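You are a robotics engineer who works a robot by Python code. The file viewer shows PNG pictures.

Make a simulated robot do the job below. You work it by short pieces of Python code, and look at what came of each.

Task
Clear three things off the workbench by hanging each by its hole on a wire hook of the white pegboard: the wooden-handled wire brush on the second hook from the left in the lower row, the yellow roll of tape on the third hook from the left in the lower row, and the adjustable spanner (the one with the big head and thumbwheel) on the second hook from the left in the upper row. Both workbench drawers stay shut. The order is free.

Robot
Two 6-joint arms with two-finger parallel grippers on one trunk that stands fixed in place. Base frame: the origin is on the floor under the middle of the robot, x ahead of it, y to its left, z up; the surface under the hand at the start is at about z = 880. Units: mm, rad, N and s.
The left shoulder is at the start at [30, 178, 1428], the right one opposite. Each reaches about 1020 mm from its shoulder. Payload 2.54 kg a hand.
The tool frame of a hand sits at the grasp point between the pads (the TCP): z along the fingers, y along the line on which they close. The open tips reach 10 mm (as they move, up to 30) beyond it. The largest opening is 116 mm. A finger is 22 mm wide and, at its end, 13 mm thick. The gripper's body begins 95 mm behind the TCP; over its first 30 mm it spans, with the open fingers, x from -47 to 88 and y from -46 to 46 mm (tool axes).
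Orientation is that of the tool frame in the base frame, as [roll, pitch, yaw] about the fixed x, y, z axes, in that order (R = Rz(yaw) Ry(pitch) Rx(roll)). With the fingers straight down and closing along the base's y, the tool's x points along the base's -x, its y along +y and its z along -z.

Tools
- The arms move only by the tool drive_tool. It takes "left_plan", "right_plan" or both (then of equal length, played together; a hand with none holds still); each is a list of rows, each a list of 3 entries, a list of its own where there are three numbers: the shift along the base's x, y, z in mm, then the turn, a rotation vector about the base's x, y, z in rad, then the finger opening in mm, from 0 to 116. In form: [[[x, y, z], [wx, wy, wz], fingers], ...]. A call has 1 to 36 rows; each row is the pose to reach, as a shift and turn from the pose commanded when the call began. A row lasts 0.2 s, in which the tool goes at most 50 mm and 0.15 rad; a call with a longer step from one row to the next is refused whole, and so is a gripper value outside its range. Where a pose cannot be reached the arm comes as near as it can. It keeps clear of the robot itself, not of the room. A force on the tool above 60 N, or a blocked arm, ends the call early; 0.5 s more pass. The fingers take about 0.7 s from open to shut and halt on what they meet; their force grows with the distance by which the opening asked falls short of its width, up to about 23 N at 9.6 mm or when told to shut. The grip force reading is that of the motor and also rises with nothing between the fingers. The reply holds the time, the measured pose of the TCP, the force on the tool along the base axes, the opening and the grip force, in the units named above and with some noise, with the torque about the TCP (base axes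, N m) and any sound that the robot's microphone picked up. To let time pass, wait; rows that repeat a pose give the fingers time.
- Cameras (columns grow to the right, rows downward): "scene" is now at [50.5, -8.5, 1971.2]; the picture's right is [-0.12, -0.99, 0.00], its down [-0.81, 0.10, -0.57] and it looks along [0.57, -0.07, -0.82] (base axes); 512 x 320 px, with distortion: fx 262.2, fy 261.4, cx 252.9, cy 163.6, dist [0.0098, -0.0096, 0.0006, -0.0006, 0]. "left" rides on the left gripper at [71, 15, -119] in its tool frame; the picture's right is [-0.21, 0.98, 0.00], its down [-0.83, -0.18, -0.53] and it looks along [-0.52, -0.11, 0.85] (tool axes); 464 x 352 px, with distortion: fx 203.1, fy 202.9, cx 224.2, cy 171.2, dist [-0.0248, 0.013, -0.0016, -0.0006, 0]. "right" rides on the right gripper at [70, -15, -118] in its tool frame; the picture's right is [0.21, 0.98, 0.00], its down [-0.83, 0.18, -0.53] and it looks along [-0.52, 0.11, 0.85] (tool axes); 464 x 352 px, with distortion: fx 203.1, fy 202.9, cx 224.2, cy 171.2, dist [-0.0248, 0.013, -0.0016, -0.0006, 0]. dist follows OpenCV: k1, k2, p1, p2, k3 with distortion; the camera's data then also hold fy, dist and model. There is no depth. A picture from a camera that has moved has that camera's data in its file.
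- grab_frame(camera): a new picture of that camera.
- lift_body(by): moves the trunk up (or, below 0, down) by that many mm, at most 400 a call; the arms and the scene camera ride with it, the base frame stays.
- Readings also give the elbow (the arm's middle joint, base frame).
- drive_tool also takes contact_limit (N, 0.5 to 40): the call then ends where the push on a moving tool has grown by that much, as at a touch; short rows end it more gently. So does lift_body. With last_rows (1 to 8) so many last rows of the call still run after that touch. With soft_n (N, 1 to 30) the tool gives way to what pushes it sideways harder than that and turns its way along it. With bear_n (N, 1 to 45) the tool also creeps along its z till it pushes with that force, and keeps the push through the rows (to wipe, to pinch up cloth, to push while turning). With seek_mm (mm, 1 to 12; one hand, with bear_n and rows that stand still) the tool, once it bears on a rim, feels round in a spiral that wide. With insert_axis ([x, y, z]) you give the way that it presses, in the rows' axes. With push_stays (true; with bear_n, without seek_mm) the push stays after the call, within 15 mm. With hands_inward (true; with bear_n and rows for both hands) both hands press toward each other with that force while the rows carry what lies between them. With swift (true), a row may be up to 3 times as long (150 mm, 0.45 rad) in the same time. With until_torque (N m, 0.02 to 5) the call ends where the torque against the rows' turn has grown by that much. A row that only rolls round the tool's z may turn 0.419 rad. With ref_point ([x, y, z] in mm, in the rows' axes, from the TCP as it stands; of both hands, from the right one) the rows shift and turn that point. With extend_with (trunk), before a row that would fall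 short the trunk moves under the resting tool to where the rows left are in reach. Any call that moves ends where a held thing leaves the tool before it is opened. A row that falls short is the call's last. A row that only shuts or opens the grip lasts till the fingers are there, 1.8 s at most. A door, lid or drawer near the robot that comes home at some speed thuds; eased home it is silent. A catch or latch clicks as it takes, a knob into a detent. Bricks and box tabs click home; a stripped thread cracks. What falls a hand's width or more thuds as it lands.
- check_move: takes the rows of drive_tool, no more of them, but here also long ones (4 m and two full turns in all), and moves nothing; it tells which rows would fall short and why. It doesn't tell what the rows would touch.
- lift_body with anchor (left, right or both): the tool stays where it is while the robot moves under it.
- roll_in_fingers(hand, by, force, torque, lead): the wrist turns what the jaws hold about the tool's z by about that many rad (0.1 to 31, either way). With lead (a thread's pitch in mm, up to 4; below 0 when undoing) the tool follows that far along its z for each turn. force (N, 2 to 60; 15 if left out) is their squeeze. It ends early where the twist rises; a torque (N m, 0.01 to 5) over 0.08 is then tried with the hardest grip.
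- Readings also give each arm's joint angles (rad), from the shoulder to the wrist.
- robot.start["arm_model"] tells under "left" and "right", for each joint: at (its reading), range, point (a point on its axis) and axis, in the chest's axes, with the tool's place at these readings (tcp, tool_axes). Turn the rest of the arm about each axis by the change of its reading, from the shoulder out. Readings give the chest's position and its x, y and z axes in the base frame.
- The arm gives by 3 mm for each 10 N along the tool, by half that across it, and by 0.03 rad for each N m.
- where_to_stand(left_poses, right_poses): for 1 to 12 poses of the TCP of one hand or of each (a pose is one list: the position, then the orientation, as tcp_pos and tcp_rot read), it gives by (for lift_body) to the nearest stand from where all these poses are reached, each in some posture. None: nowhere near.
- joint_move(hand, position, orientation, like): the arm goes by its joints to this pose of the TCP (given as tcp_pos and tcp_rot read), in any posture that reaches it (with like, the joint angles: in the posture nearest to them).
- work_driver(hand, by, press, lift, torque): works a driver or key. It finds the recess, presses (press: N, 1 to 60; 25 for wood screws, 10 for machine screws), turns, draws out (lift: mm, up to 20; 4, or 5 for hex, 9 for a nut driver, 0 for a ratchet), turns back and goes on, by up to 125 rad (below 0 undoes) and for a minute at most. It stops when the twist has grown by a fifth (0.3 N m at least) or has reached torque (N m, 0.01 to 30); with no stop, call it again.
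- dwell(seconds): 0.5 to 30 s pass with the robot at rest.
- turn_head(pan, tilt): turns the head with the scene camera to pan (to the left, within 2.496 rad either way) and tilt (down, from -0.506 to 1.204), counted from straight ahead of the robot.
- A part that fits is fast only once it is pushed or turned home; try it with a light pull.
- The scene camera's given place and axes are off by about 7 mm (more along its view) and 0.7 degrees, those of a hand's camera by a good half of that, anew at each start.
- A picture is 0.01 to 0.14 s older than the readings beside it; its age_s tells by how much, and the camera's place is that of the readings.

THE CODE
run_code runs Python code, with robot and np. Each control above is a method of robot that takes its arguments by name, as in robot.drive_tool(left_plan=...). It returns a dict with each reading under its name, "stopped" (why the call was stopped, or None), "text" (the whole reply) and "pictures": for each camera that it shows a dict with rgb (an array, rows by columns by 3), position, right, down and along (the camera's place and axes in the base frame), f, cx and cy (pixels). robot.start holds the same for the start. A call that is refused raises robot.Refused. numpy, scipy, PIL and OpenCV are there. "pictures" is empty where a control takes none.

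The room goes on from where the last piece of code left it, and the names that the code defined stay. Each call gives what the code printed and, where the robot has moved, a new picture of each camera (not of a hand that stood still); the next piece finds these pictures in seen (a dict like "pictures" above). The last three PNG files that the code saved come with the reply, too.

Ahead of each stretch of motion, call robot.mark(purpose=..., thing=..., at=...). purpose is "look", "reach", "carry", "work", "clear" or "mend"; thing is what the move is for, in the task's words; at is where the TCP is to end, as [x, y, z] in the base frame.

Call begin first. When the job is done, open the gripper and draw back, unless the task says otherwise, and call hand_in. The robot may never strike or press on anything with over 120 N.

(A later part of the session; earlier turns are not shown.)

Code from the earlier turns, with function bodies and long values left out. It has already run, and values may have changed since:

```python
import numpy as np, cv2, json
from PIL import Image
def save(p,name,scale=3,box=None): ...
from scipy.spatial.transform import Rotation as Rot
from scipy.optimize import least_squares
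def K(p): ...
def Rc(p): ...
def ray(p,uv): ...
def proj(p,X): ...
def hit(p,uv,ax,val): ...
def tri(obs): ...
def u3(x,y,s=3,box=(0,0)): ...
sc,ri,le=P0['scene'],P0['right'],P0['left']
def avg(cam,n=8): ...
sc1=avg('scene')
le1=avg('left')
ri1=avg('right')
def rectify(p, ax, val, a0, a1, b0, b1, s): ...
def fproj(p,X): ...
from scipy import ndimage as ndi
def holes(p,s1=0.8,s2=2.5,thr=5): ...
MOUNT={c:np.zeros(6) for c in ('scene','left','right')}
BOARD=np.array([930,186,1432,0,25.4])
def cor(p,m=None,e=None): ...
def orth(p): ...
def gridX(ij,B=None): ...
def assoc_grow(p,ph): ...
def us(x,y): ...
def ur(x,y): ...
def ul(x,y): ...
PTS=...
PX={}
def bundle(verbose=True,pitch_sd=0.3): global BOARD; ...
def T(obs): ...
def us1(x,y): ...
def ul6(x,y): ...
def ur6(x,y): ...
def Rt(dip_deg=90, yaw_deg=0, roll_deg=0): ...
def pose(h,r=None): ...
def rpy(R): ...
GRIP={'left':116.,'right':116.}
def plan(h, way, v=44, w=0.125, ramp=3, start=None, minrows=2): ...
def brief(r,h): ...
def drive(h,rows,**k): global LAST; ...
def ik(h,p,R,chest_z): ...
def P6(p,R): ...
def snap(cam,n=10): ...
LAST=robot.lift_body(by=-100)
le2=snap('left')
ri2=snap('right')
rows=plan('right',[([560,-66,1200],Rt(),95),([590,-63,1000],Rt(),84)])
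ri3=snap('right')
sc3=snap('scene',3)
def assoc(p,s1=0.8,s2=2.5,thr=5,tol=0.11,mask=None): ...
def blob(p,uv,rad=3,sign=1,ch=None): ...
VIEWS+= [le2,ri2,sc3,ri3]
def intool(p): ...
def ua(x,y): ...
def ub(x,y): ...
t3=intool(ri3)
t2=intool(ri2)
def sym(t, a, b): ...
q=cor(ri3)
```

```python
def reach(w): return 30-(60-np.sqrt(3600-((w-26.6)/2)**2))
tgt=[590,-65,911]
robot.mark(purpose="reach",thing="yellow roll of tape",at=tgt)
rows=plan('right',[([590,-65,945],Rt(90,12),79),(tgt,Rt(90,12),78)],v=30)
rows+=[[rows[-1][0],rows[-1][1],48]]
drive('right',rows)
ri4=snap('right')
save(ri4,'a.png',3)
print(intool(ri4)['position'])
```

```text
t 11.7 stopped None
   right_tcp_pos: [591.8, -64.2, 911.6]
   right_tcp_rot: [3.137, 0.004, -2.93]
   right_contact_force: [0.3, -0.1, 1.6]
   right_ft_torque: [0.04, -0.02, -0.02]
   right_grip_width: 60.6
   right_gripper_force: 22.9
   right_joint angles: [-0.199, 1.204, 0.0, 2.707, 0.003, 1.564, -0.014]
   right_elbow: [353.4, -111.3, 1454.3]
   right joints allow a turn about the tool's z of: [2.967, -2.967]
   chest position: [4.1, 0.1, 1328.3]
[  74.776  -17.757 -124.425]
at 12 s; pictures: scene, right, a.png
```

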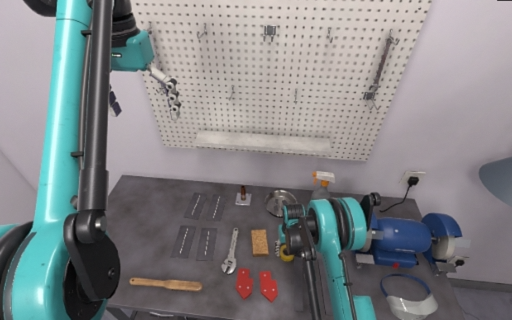

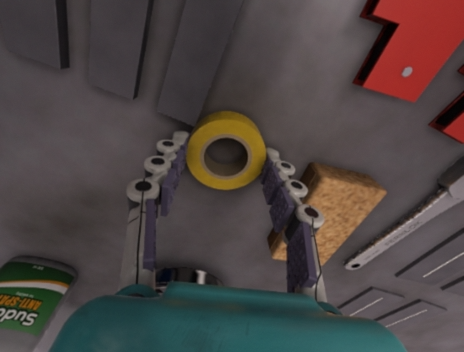

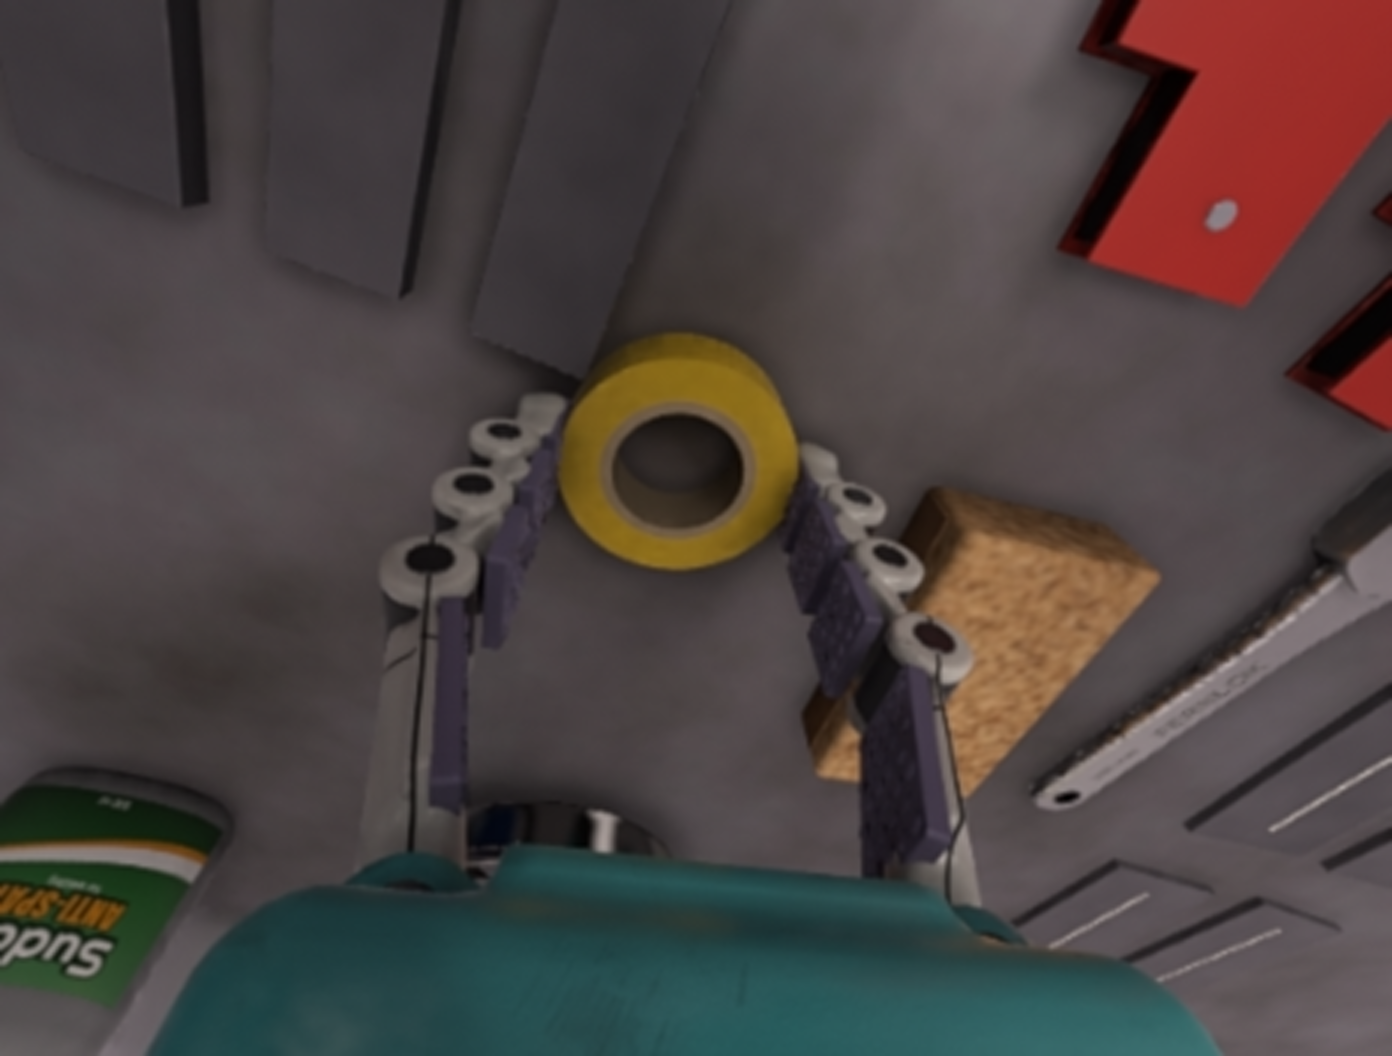

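```python
print(LAST['pictures'].keys())
for p in (seen['right'],ri4,LAST['pictures'].get('right')):
    if p is not None: print(p['position'],p['along'].round(4).tolist(),p['age_s'])
g=robot.grab_frame(camera='right');print(g.keys())
VIEWS.append(ri4)
PTS['r4'].append((ri4,blob(ri4,u3(1221,215),10,1,1)))
PTS['spanhole'].append((ri4,u3(1067,797)))
PTS['mag_c']=[(ri3,u3(1033,170)),(ri4,u3(1245,308))]
PTS['weld1']=[(ri3,u3(1265,613)),(ri4,u3(1271,831))]
PTS['weld2']=[(ri3,u3(1174,695)),(ri4,u3(1147,893))]
PTS['plate_b']=[(ri3,u3(1184,622)),(ri4,u3(1184,826))]
PTS['bar2t']=[(ri3,u3(476,290)),(ri4,u3(402,298))]
PTS['bar3t']=[(ri3,u3(349,261)),(ri4,u3(185,206))]
PTS['bar3b']=[(ri3,u3(357,258)),(ri4,u3(207,202))]
PTS['cork']=[(ri3,u3(1038,375)),(ri4,u3(1161,576))]
PTS['mag_b']=[(ri3,u3(897,160)),(ri4,u3(1057,247))]
PTS['tape'].append((ri4,u3(677,471)))
bundle()
t4=intool(ri4)
for z in (12,15,18): print(z,[hit(t4,u3(*a),2,z).round(1) for a in ((612,470),(743,472),(678,413),(676,529),(560,465),(798,465))])
```

```text
dict_keys([])
[ 527.6  -94.8 1030.7] [0.4892, 0.2261, -0.8423] 0.039
[ 527.6  -94.8 1030.7] [0.4892, 0.2262, -0.8423] 0.039
dict_keys(['stopped', 'text', 'taken', 'pictures'])
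board [ 926.924  188.128 1435.931    0.004   25.428] 4.130870724585507 [1.852 1.753 1.889 0.002 0.041]
scene [-0.11   4.48  -6.819  0.274  1.333  4.742] [1.475 1.194 1.964 0.952 1.669 1.543]
left [ 0.328  0.593  6.189 -1.012  1.8   -1.374] [1.396 1.283 1.981 1.123 1.437 1.892]
right [  0.841  -3.403  -8.212 -12.548   4.278   4.932] [1.358 1.304 2.009 1.404 1.587 1.785]
scene e [ 0.023 -0.011 -0.229  0.214  0.582 -0.458] (397, np.float64(0.139))
scene e [-0.014  0.032  0.01  -0.229 -0.609  0.536] (486, np.float64(0.125))
left e [ 0.063 -0.078  0.749  0.545 -0.301 -0.023] (375, np.float64(0.2))
right e [ 0.097  0.002 -0.014  0.621  1.224  0.022] (304, np.float64(0.139))
left e [-0.057  0.089 -0.629 -0.66   0.493 -0.12 ] (284, np.float64(0.228))
right e [-0.174  0.047 -0.004 -1.977 -1.48   0.727] (187, np.float64(0.132))
scene e [-0.01   0.001  0.199  0.024  0.071  0.081] (568, np.float64(0.133))
right e [ 0.14   0.153 -0.068 -0.782  1.291  0.45 ] 
right e [-0.051 -0.267  0.047  1.091 -0.594 -0.752] 
r1 [489.151 101.673 892.919] [1.493 1.408 2.035] [[-0.0, 0.0], [0.1, 0.1], [0.0, -0.0], [0.1, -0.1], [-0.1, 0.2], [0.1, -0.2], [-0.0, -0.1]]
r2 [433.498 106.643 893.669] [1.606 1.4   3.003] [[0.1, -0.1], [0.2, 0.0], [0.1, -0.0], [0.0, -0.1], [-0.1, 0.0], [0.0, -0.0]]
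r3 [434.054  76.648 893.042] [1.609 1.404 3.009] [[0.2, -0.2], [0.1, -0.1], [0.2, -0.0], [-0.0, -0.1], [-0.0, 0.1], [0.0, -0.0]]
r4 [486.971  18.396 892.977] [1.51  1.361 1.978] [[0.1, -0.0], [0.1, 0.0], [-0.0, -0.2], [0.1, 0.1], [0.0, 0.1], [0.2, -0.2], [0.1, -0.3], [-0.1, 0.1]]
r5 [431.643  13.876 893.078] [1.616 1.418 2.969] [[0.2, 0.0], [-0.0, 0.1], [0.1, -0.1], [-0.0, -0.0], [-0.0, -0.1], [-0.1, -0.1]]
r6 [437.068 -16.147 892.88 ] [1.63  1.435 2.964] [[0.2, 0.0], [0.1, -0.0], [0.0, -0.2], [0.0, 0.1], [-0.0, 0.0], [-0.0, -0.1]]
spanhole [673.927 162.087 885.665] [1.639 1.642 2.036] [[0.1, -0.0], [-0.0, 0.2], [-0.1, -0.2], [0.3, -0.1], [-0.3, 0.1]]
tape [589.731 -63.354 897.463] [1.654 1.417 2.416] [[0.1, 0.3], [-0.0, -0.0], [-0.1, 0.1], [-0.1, 0.2], [0.1, -0.1]]
mag_c [498.334  40.969 892.561] [1.511 1.573 2.158] [[0.0, -0.2], [-0.0, 0.1]]
weld1 [660.024 280.744 881.551] [2.109 3.444 2.625] [[-0.1, 0.1], [0.1, -0.1]]
weld2 [727.616 274.388 882.083] [2.686 3.688 2.742] [[-0.1, 0.1], [0.1, -0.1]]
plate_b [676.909 245.834 878.378] [2.196 3.206 2.635] [[-0.1, 0.1], [0.1, -0.1]]
bar2t [ 578.473 -139.321  888.843] [2.245 1.828 4.771] [[0.4, 0.1], [-0.2, -0.1]]
bar3t [ 577.042 -183.906  891.903] [1.964 2.165 3.601] [[0.1, 0.1], [-0.0, -0.1]]
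bar3b [ 578.005 -185.343  882.07 ] [2.019 2.288 3.97 ] [[0.0, 0.0], [-0.0, -0.0]]
cork [560.252  70.937 906.371] [1.515 1.742 2.159] [[-0.2, 0.5], [0.2, -0.3]]
mag_b [505.125   0.068 877.523] [1.523 1.553 2.441] [[-0.0, -0.2], [-0.0, 0.1]]
12 [array([ -0.7, -15.2,  12. ]), array([ 5.8, 17.7, 12. ]), array([18.2, -2.1, 12. ]), array([-15.1,   4.7,  12. ]), array([ -2. , -28.3,  12. ]), array([10.7, 30.8, 12. ])]
15 [array([ -2.4, -15.2,  15. ]), array([ 4.2, 18.4, 15. ]), array([16.9, -1.8, 15. ]), array([-17.1,   5.2,  15. ]), array([ -3.8, -28.6,  15. ]), array([ 9.3, 31.9, 15. ])]
18 [array([ -4.1, -15.1,  18. ]), array([ 2.7, 19.2, 18. ]), array([15.6, -1.5, 18. ]), array([-19.1,   5.7,  18. ]), array([ -5.5, -28.8,  18. ]), array([ 7.8, 32.9, 18. ])]
at 12 s; pictures: none, as the robot has not moved
```

```python
HT=np.array([0.5,1,23.])
tip3=np.array([836,-41,1440.])
R=Rt(30)
pre=tip3-R@np.array([-8,1,68.])
print(pre)
robot.mark(purpose="carry",thing="yellow roll of tape",at=[860,-42,1411])
p0,R0=pose('right')
rows=plan('right',[(p0+[0,0,60],Rt(90,12),48),([680,-52,1290],Rt(52,4),48),(pre,R,48)])
print(len(rows),robot.check_move(right_plan=rows)['text'])
drive('right',rows)
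ri5=snap('right');sc5=snap('scene',3)
save(ri5,'a.png',3)
print(intool(ri5)['position'])
```

```text
[ 773.11   -42.    1467.072]
16 every row is in reach
t 15.6 stopped None
   right_tcp_pos: [772.6, -42.3, 1466.0]
   right_tcp_rot: [3.14, 1.046, 3.141]
   right_contact_force: [-0.5, 0.3, -0.1]
   right_ft_torque: [0.03, 0.04, -0.01]
   right_grip_width: 60.6
   right_gripper_force: 23.1
   right_joint angles: [-0.251, 0.36, 0.0, 1.78, -0.408, 0.576, 0.478]
   right_elbow: [150.5, -149.0, 1660.1]
   right joints allow a turn about the tool's z of: [2.443, -3.491]
   chest position: [3.7, 0.0, 1328.3]
[  75.321  -14.717 -122.896]
at 16 s; pictures: scene, right, a.png
```

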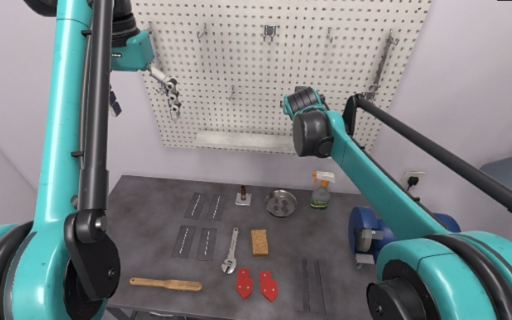

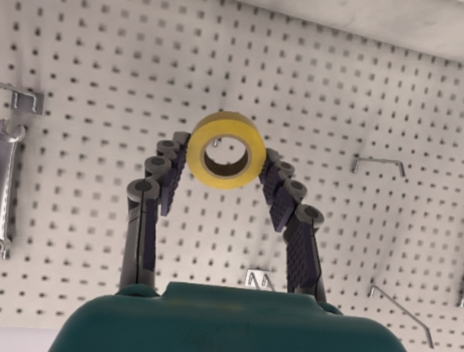

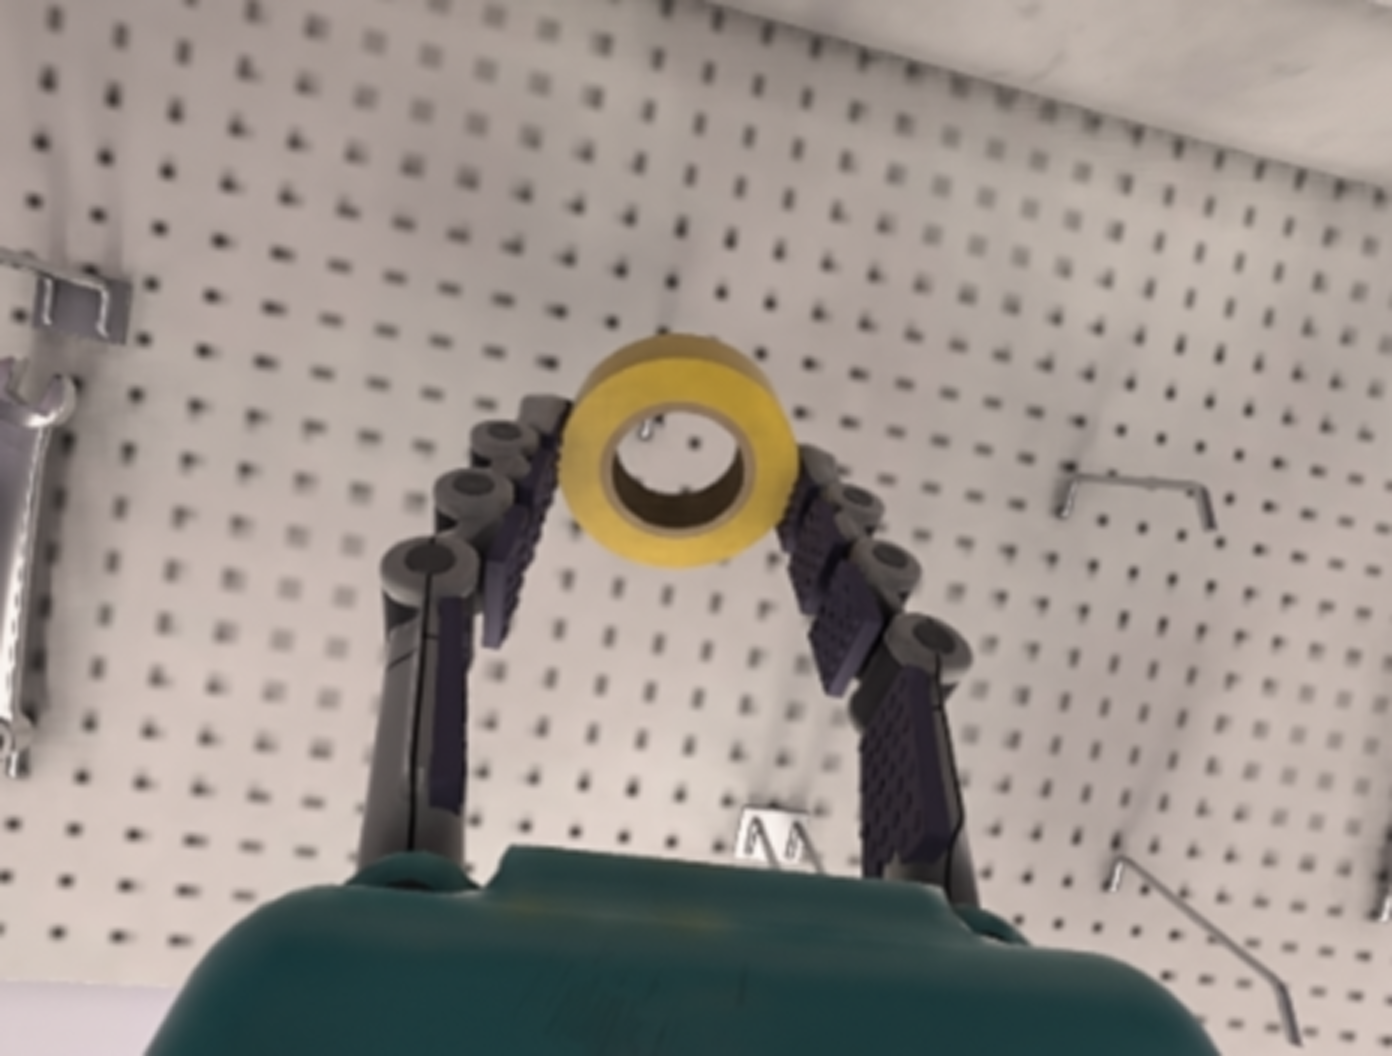

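```python
import inspect
ESD=np.array([.9,.9,.9,.002,.002,.002])
def bundle(verbose=True,show=None):
    global BOARD
    cams=['scene','left','right'];names=list(PTS)
    for n in names:
        if n not in PX: PX[n]=tri([(cor(p),uv) for p,uv in PTS[n]])[0]
    nv=len(VIEWS)
    x0=np.concatenate([BOARD]+[MOUNT[c] for c in cams]+[p.get('e',np.zeros(6)) for p in VIEWS]+[PX[n] for n in names])
    idx={id(p):i for i,p in enumerate(VIEWS)}
    byv=[[(j,uv) for j,n in enumerate(names) for p,uv in PTS[n] if p is v] for v in VIEWS]
    byv=[(np.array([a for a,b in o],int),np.array([b for a,b in o],float).reshape(-1,2)) for o in byv]
    def f(x):
        B=x[:5];M=dict(zip(cams,x[5:23].reshape(3,6)));E=x[23:23+6*nv].reshape(nv,6);X=x[23+6*nv:].reshape(-1,3)
        r=[[(B[4]-25.4)/0.01,B[3]/0.01]]
        r.append(M['scene']/np.array([5,5,8,.009,.009,.009]))
        for c in ('left','right'): r.append(M[c]/np.array([3,3,5,.006,.006,.006]))
        r.append((E/ESD).ravel())
        for i,p in enumerate(VIEWS):
            q=cor(p,M[p['cam']],E[i])
            if 'gij' in p and len(p['gij']): r.append(((fproj(q,gridX(p['gij'],B))-p['guv'])/0.45).ravel())
            if len(byv[i][0]): r.append(((fproj(q,X[byv[i][0]])-byv[i][1])/0.3).ravel())
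        return np.concatenate(r)
    s=least_squares(f,x0,x_scale='jac',loss='soft_l1',f_scale=2.0,max_nfev=25)
    x=s.x;J=s.jac;sc_=np.linalg.norm(J,axis=0);sd=np.sqrt(np.diag(np.linalg.inv((J/sc_).T@(J/sc_))))/sc_
    BOARD=x[:5]
    for c,m in zip(cams,x[5:23].reshape(3,6)): MOUNT[c]=m
    for p,e in zip(VIEWS,x[23:23+6*nv].reshape(nv,6)): p['e']=e
    for n,Xn in zip(names,x[23+6*nv:].reshape(-1,3)): PX[n]=Xn
    if verbose:
        print('board',BOARD,BOARD[3]*1000,sd[:5])
        for i,c in enumerate(cams): print(c,MOUNT[c]*[1,1,1,1e3,1e3,1e3],sd[5+6*i:11+6*i]*[1,1,1,1e3,1e3,1e3])
        for p in VIEWS:
            print(p['cam'],'e',p['e']*[1,1,1,1e3,1e3,1e3],(len(p['gij']),float(np.std(fproj(cor(p),gridX(p['gij']))-p['guv']).round(3))) if 'gij' in p and len(p['gij']) else '')
        for i,n in enumerate(names):
            if show is None or n in show: print(n,PX[n],sd[23+6*nv+3*i:26+6*nv+3*i],np.array([fproj(cor(p),PX[n])-uv for p,uv in PTS[n]]).round(1).tolist())
assoc(ri5,1.3,4,5)
VIEWS.append(ri5)
bundle(show=['tape','spanhole','r4'])
save(ri5,'a.png',12,(340,140,420,190))
save(ri5,'b.png',12,(360,275,445,352))
q=cor(ri5)
print('tip3 on y=-41',hit(q,u3(645,436),1,-41),'on x=836',hit(q,u3(645,436),0,836))
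for p in (ri2,ri3,ri4,ri5):
    q=cor(p);print(p['R'].T@(q['position']-p['tcp']),Rot.from_matrix((Rc(q)@p['R']).T@(Rc(ri4)@ri4['R'])).as_rotvec()*1e3, p['R'].T@(p['position']-p['tcp']),Rot.from_matrix((Rc(p)@p['R']).T@(Rc(ri4)@ri4['R'])).as_rotvec()*1e3)
```

```text
assoc right 421 400 phase mm [-2.872  1.571]
board [ 926.62   186.49  1438.289    0.001   25.401] 1.144560382521124 [1.121 2.079 1.016 0.002 0.01 ]
scene [-1.285  2.982 -7.979  0.159  3.512  6.653] [1.986 1.219 1.221 1.3   1.753 1.642]
left [ 0.173  2.166  4.733 -0.88   0.288  0.998] [1.833 1.288 1.343 1.526 1.721 2.002]
right [  0.633  -2.289 -10.276 -11.485   4.183   7.504] [1.83  1.026 1.129 1.377 1.652 1.506]
scene e [-0.074 -0.038 -0.898 -0.272  0.241 -0.019] (397, 0.138)
scene e [ 0.047  0.11   0.42   0.077 -0.173  0.089] (486, 0.125)
left e [ 0.296 -0.149  1.037  0.233 -0.66   0.287] (375, 0.198)
right e [ 0.594  0.145  0.117  0.201  0.205 -0.124] (304, 0.139)
left e [-0.28   0.338 -0.839 -0.331  0.693 -0.175] (284, 0.225)
right e [-0.508  0.204  0.154 -2.484 -1.58   0.226] (187, 0.13)
scene e [-0.015  0.02   0.309  0.202  0.103  0.239] (568, 0.133)
right e [ 0.027  0.137 -0.25  -0.392  1.037  0.126] 
right e [ 0.014 -0.648 -0.011  0.974 -0.678 -0.865] 
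right e [-0.059 -0.066 -0.246  0.435  1.457  1.404] (400, 0.325)
r4 [486.61   18.237 895.303] [1.223 1.882 1.379] [[0.1, 0.0], [0.1, 0.0], [-0.0, -0.3], [0.2, 0.2], [0.0, 0.1], [0.2, -0.1], [-0.0, -0.3], [-0.0, 0.2]]
spanhole [673.862 161.462 887.911] [1.435 2.065 1.487] [[0.0, -0.0], [-0.0, 0.2], [-0.0, -0.3], [0.2, -0.2], [-0.2, 0.1]]
tape [589.247 -63.75  899.534] [1.333 1.925 1.97 ] [[0.1, 0.3], [-0.0, -0.0], [-0.0, 0.1], [-0.1, 0.2], [0.1, -0.0]]
tip3 on y=-41 [ 933.44   -41.    1438.374] on x=836 [ 836.     -46.221 1446.309]
[  76.101  -15.825 -127.083] [-11.784  -8.277   4.131] [  69.097  -14.381 -119.622] [-2.594  3.993 -1.032]
[  74.947  -16.924 -125.696] [-11.463  -7.927   3.36 ] [  67.545  -15.964 -117.941] [-0.615  1.844 -0.299]
[  76.655  -16.968 -126.571] [-8.623 -8.866  3.727] [  68.718  -15.886 -119.45 ] [0. 0. 0.]
[  75.601  -15.051 -125.409] [-11.747  -6.745   6.722] [  68.05   -13.993 -117.763] [-0.075  2.01   2.208]
at 16 s; pictures: a.png, b.png
```

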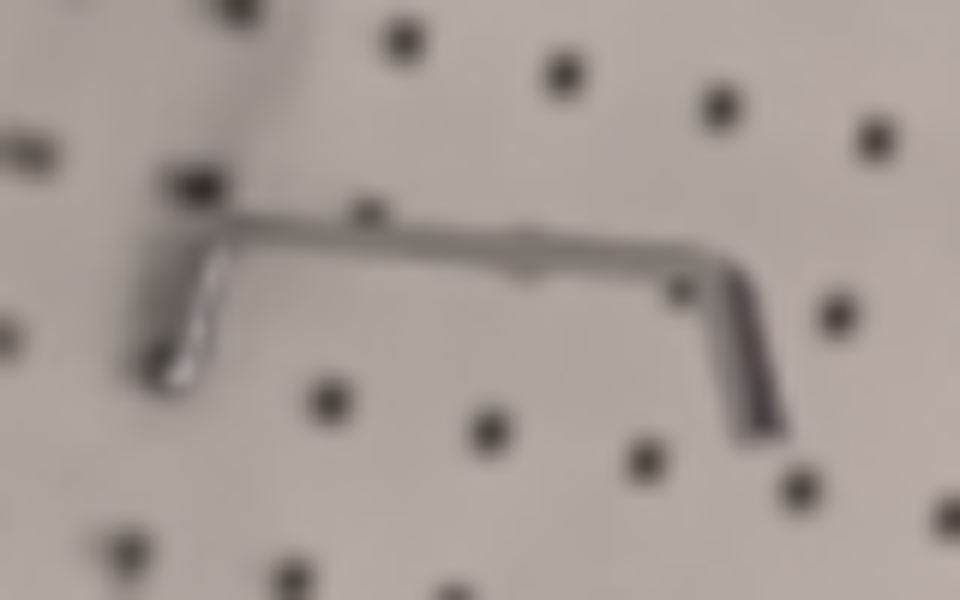

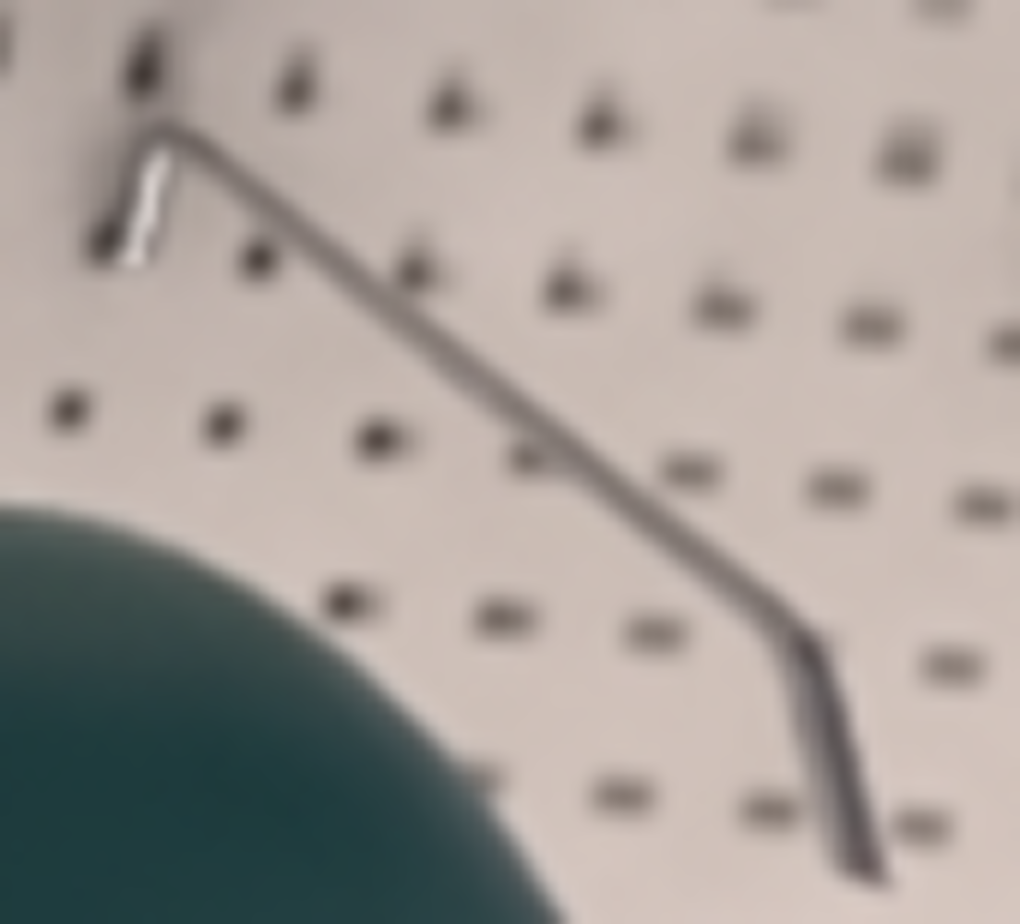

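```python
q=cor(ri5)
def uA(x,y): return u3(x,y,12,(340,140))
def uB(x,y): return u3(x,y,12,(360,275))
y2=BOARD[1];yU=BOARD[1]+3*25.4
for n,a in (('top',(180,380)),('root',(222,228)),('bend',(722,266)),('tip',(760,440)),('tipL',(732,446)),('tipR',(788,436))): print('h2',n,hit(q,uA(*a),1,y2))
for n,a in (('top',(130,262)),('root',(160,125)),('bend',(795,632)),('tip',(863,876)),('tipL',(836,865)),('tipR',(890,888))): print('hU',n,hit(q,uB(*a),1,yU))
print('hook2 bend',*T([(sc1,us1(612,598)),(ri1,ur6(1034,458)),(le1,ul6(586,186)),(ri5,uA(722,266))]))
print('hook2 tip',*T([(le1,ul6(572,203)),(ri5,uA(760,440))]))
print('hookU bend',*T([(sc1,us1(455,307)),(le1,ul6(806,632)),(ri5,uB(795,632))]))
print('hookU tip',*T([(sc1,us1(447,288)),(le1,ul6(803,672)),(ri5,uB(863,876))]))
print('hook3 bend',*T([(ri1,ur6(638,410)),(le1,ul6(130,256))]))
print('hook3 tip',*T([(ri5,u3(645,436)),(le1,ul6(96,266))]))
save(ri5,'a.png',10,(180,105,275,195))
Image.fromarray(rectify(q,0,BOARD[0],380,-380,1760,1150,1.6)).save('b.png')
```

```text
h2 top [ 922.85   186.49  1438.905]
h2 root [ 920.855  186.49  1418.292]
h2 bend [ 851.39   186.49  1422.705]
h2 tip [ 843.593  186.49  1440.572]
h2 tipL [ 846.323  186.49  1441.422]
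h2 tipR [ 840.882  186.49  1439.941]
hU top [ 922.566  262.69  1642.107]
hU root [ 922.491  262.69  1621.843]
hU bend [ 842.211  262.69  1626.108]
hU tip [ 833.264  262.69  1644.117]
hU tipL [ 835.425  262.69  1645.146]
hU tipR [ 831.134  262.69  1643.199]
hook2 bend [ 851.762  186.917 1423.306] [array([ 0. , -0.2]), array([-0.2, -0.1]), array([ 0.2, -0.5]), array([-0.1,  0.5])]
hook2 tip [ 841.539  183.197 1441.561] [array([ 0.1, -0.4]), array([-0.8,  0.5])]
hookU bend [ 843.284  263.455 1626.357] [array([-0.4,  0.1]), array([-0.6,  0.3]), array([-0.5, -0.5])]
hookU tip [ 832.685  262.343 1642.854] [array([-0.2,  0.2]), array([-0.4,  0.9]), array([ 0.5, -0.6])]
hook3 bend [ 854.75   -42.381 1422.654] [array([-0. ,  0.1]), array([ 0. , -0.2])]
hook3 tip [ 836.337  -44.742 1444.674] [array([ 1.7, -1.3]), array([-0.7,  0.6])]
at 16 s; pictures: a.png, b.png
```

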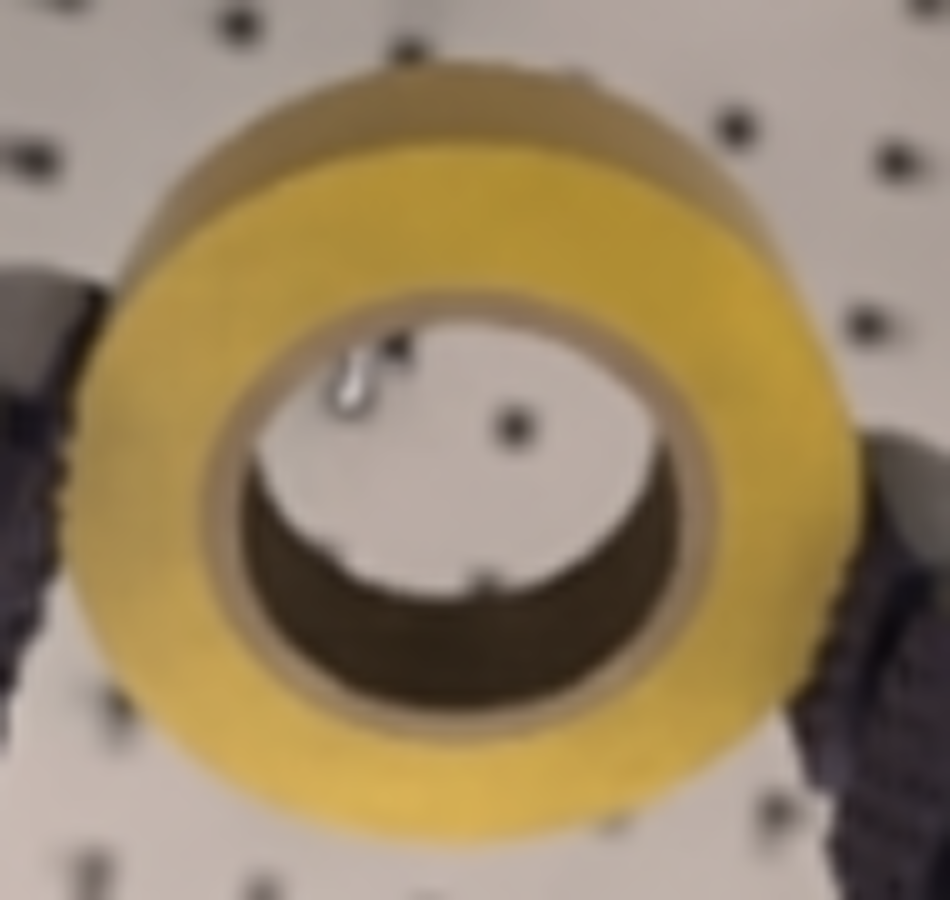

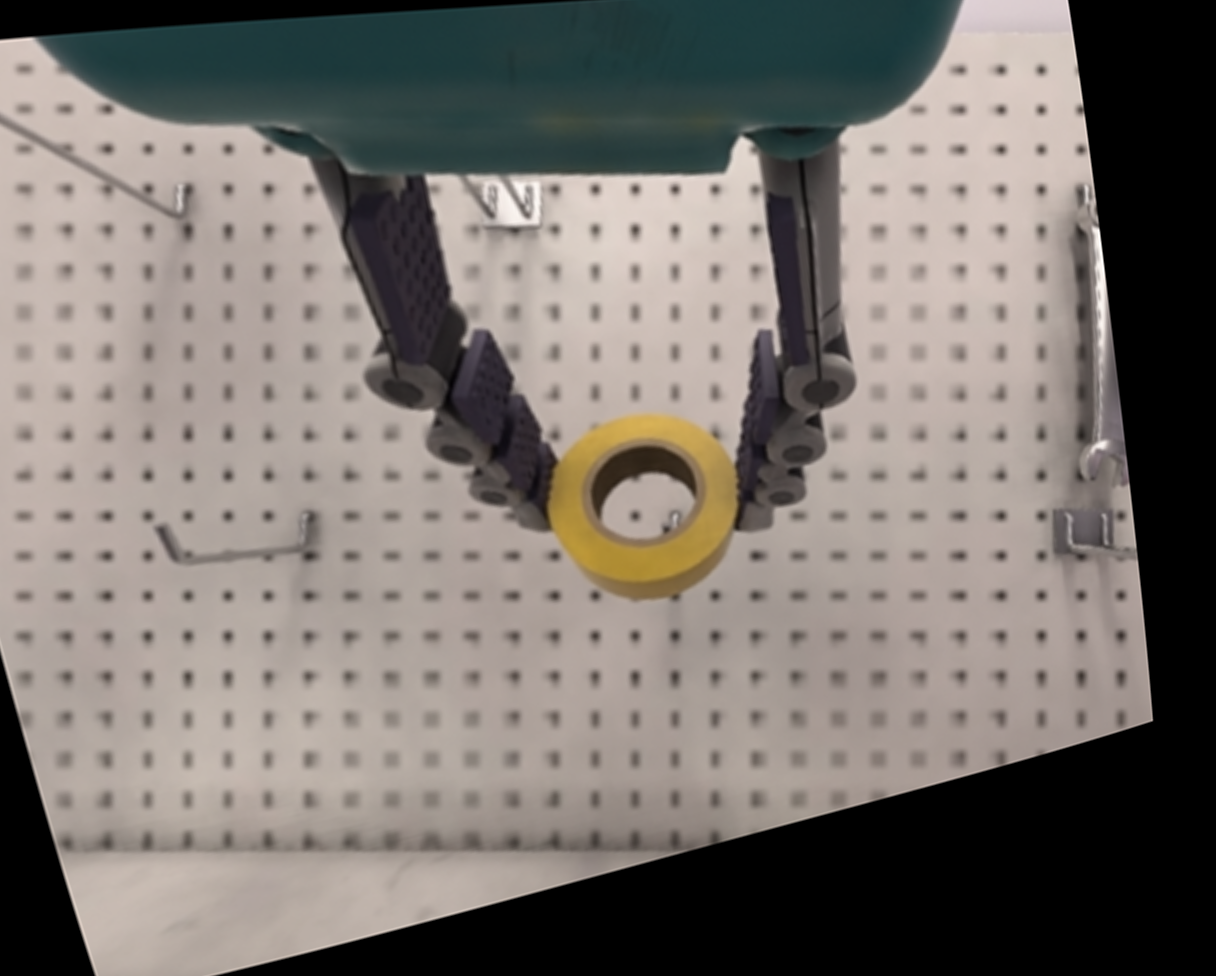

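```python
print('tip3 from left',hit(cor(le1),ul6(100,264),1,-42.2))
t5=intool(ri5)
print([hit(t5,u3(*a,10,(180,105)),2,13).round(1) for a in ((241,512),(679,516),(460,321),(458,708))])
HT=np.array([1,1,22.5])
def holdat(c,R,H): return np.array(c,float)-R@H
way=[(holdat(c,Rt(d),HT),Rt(d),48) for c,d in (([832,-42,1446],32),([850,-42,1431],28),([866,-42,1421],19),([885,-42,1408.5],12))]
print([w[0] for w in way])
robot.mark(purpose="carry",thing="yellow roll of tape",at=way[-1][0].tolist())
rows=plan('right',way,v=8,w=0.06,ramp=2)
print(len(rows),robot.check_move(right_plan=rows)['text'])
drive('right',rows,contact_limit=5)
ri6=snap('right')
save(ri6,'a.png',3);save(ri6,'b.png',10,(180,105,275,205))
```

```text
tip3 from left [ 836.843  -42.2   1441.601]
[array([ -1.1, -13.8,  13. ]), array([ 5.5, 19.4, 13. ]), array([17.9, -0.6, 13. ]), array([-15.5,   6.5,  13. ])]
[array([ 813.449,  -43.   , 1458.771]), array([ 830.603,  -43.   , 1442.446]), array([ 845.051,  -43.   , 1429.271]), array([ 863.2  ,  -43.   , 1414.156])]
16 every row is in reach
t 20.9 stopped None
   right_tcp_pos: [863.3, -42.7, 1414.1]
   right_tcp_rot: [-3.138, 1.362, -3.14]
   right_contact_force: [0.4, -0.6, 0.3]
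   right_ft_torque: [-0.01, -0.02, 0.02]
   right_grip_width: 60.6
   right_gripper_force: 23.1
   right_joint angles: [-0.225, 0.641, 0.0, 2.026, -0.819, 0.304, 0.841]
   right_elbow: [237.5, -133.3, 1610.3]
   right joints allow a turn about the tool's z of: [2.094, -3.84]
   chest position: [4.1, 0.1, 1328.3]
at 21 s; pictures: scene, right, a.png, b.png
```

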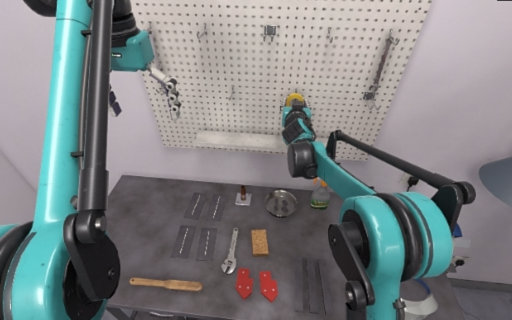

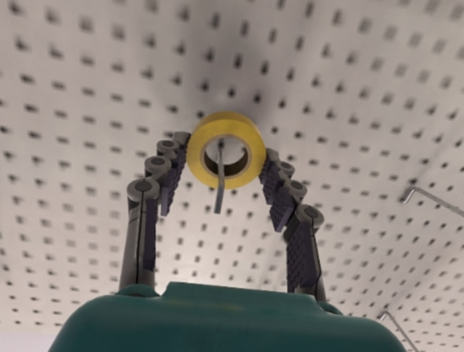

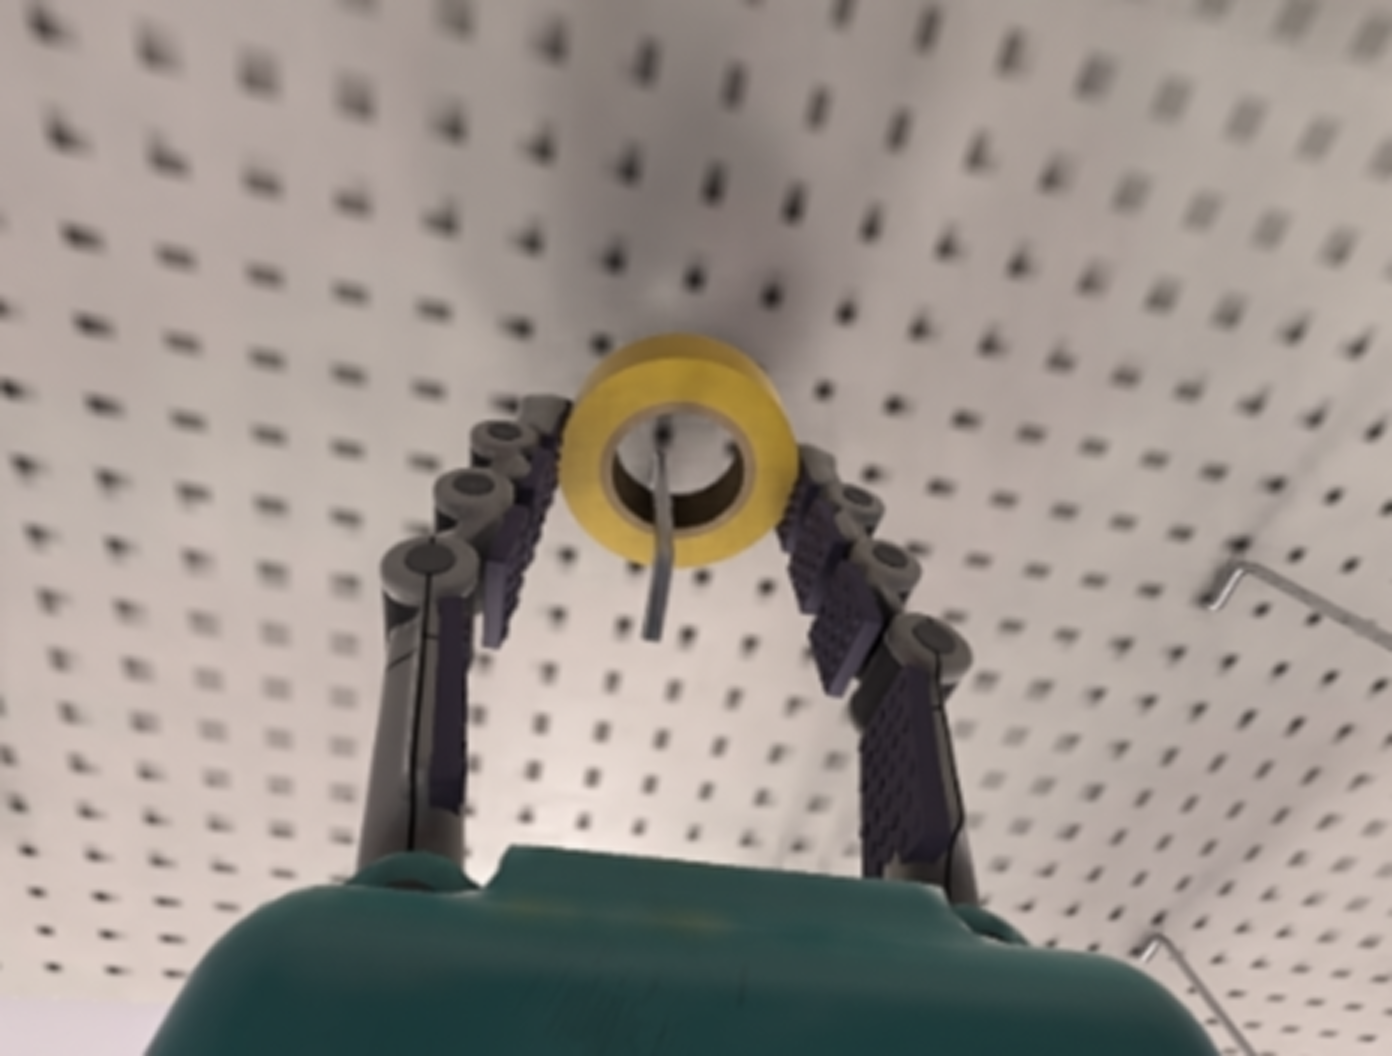

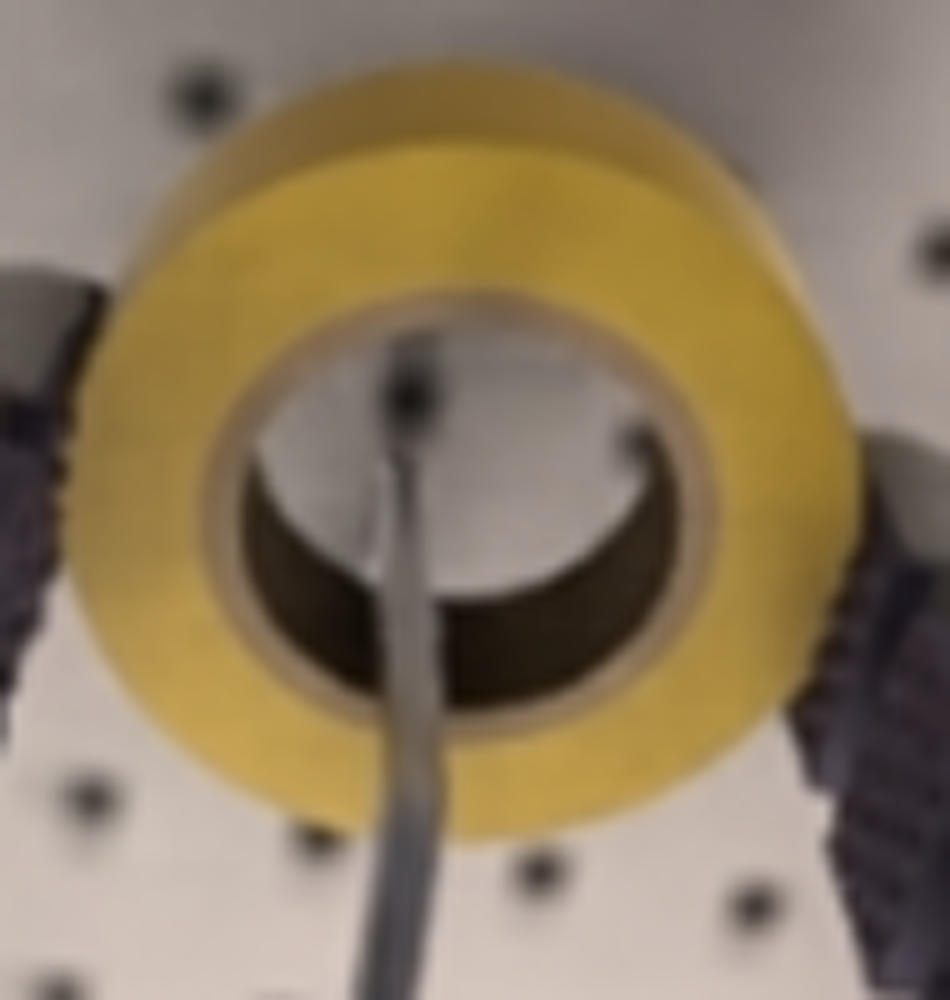

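```python
def camat(t,p,R):
    q=dict(t);q['position']=np.array(p)+R@t['position']
    for k in ('right','down','along'): q[k]=R@t[k]
    return q
tip2=np.array([843,186.5,1440.6]);tipU=np.array([833.3,262.7,1644.1]);bend2=np.array([851.5,186.5,1422.7]);bendU=np.array([842.2,262.7,1626.1])
for p,d,y in (([780,-20,1470],20,12),([790,-20,1480],20,18),([790,-10,1480],25,20),([790,-20,1500],25,20),([785,-30,1460],18,18),([785,-20,1440],15,20)):
    q=camat(t5,p,Rt(d,y))
    print(p,d,y,q['position'].round(0),ik('right',p,Rt(d,y),1328).round(2))
    for X in (tip2,tipU):
        u=fproj(q,X);print('   ',u.round(0),fproj(q,X+[-25,0,25]).round(0),fproj(q,X+[-80,0,-60]).round(0),'px/mm x',(fproj(q,X+[1,0,0])-u).round(2),'y',(fproj(q,X+[0,1,0])-u).round(2),'z',(fproj(q,X+[0,0,1])-u).round(2))
    print('    shelf',fproj(q,np.array([830,186,1222.])).round(0))
```

```text
[780, -20, 1470] 20 12 [ 643.  -64. 1442.] [  0.21   0.37   1.9    0.01   0.35 490.57]
    [361. 154.] [372. 177.] [466. 103.] px/mm x [-0.68 -0.14] y [0.54 0.11] z [-0.25  0.74]
    [357. 285.] [367. 311.] [436. 295.] px/mm x [-0.55 -0.48] y [ 0.45 -0.04] z [-0.21  0.52]
    shelf [450. -59.]
[790, -20, 1480] 20 18 [ 658.  -79. 1452.] [  0.16   0.39   1.86   0.4    0.38 505.59]
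    [352. 144.] [364. 167.] [454.  93.] px/mm x [-0.69 -0.11] y [0.47 0.11] z [-0.24  0.73]
    [347. 271.] [356. 295.] [420. 275.] px/mm x [-0.54 -0.42] y [ 0.39 -0.07] z [-0.19  0.5 ]
    shelf [436. -64.]
[790, -10, 1480] 25 20 [ 659.  -74. 1465.] [  0.17   0.41   1.79   0.37   0.47 524.64]
    [338. 149.] [351. 170.] [428.  97.] px/mm x [-0.66 -0.07] y [0.45 0.12] z [-0.18  0.72]
    [341. 280.] [351. 305.] [413. 279.] px/mm x [-0.56 -0.4 ] y [ 0.38 -0.08] z [-0.16  0.55]
    shelf [397. -34.]
[790, -20, 1500] 25 20 [ 659.  -84. 1485.] [  0.15   0.39   1.73   0.41   0.48 533.28]
    [347. 136.] [360. 156.] [439.  79.] px/mm x [-0.68 -0.03] y [0.44 0.14] z [-0.19  0.72]
    [348. 268.] [359. 293.] [422. 264.] px/mm x [-0.58 -0.37] y [ 0.37 -0.07] z [-0.16  0.55]
    shelf [407. -49.]
[785, -30, 1460] 18 18 [ 654.  -88. 1427.] [  0.14   0.39   1.95   0.49   0.36 484.86]
    [350. 156.] [361. 178.] [446. 115.] px/mm x [-0.65 -0.17] y [0.46 0.08] z [-0.25  0.69]
    [343. 273.] [351. 296.] [410. 281.] px/mm x [-0.49 -0.42] y [ 0.37 -0.07] z [-0.19  0.46]
    shelf [435. -42.]
[785, -20, 1440] 15 20 [ 658.  -82. 1400.] [  0.14   0.43   2.04   0.65   0.33 471.45]
    [337. 163.] [346. 186.] [428. 131.] px/mm x [-0.6  -0.22] y [0.45 0.05] z [-0.25  0.67]
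    [328. 271.] [334. 293.] [389. 281.] px/mm x [-0.44 -0.41] y [ 0.36 -0.09] z [-0.19  0.42]
    shelf [426. -34.]
at 21 s; pictures: none, as the robot has not moved
```

```python
robot.mark(purpose="clear",thing="yellow roll of tape",at=[790,-20,1490])
p0,R0=pose('right')
d0=np.array([0,-1,-1.5])
rows=[[d0.tolist(),[0,0,0],48],[d0.tolist(),[0,0,0],76]]
GRIP['right']=76
r2=plan('right',[(p0+[-38,0,10],Rt(14,2),76),([790,-20,1490],Rt(22,14),76)],v=22,w=0.06,start=(p0+d0,R0))
rows+=[[(np.array(a)+d0).tolist(),b,c] for a,b,c in r2]
print(len(rows),robot.check_move(right_plan=rows)['text'])
drive('right',rows)
ri7=snap('right',16);sc7=snap('scene',3)
save(ri7,'a.png',3);save(sc7,'b.png',6,(180,20,400,160))
```

```text
11 every row is in reach
t 23.9 stopped None
   right_tcp_pos: [790.8, -19.6, 1489.7]
   right_tcp_rot: [3.136, 1.185, -2.902]
   right_contact_force: [-0.8, -0.1, 0.2]
   right_ft_torque: [0.0, 0.01, 0.0]
   right_grip_width: 75.5
   right_gripper_force: 0.1
   right_joint angles: [-0.188, 0.367, 0.0, 1.796, 0.136, 0.387, -0.145]
   right_elbow: [152.8, -152.2, 1659.8]
   right joints allow a turn about the tool's z of: [3.142, -2.793]
   chest position: [3.7, 0.0, 1328.3]
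at 24 s; pictures: scene, right, a.png, b.png
```

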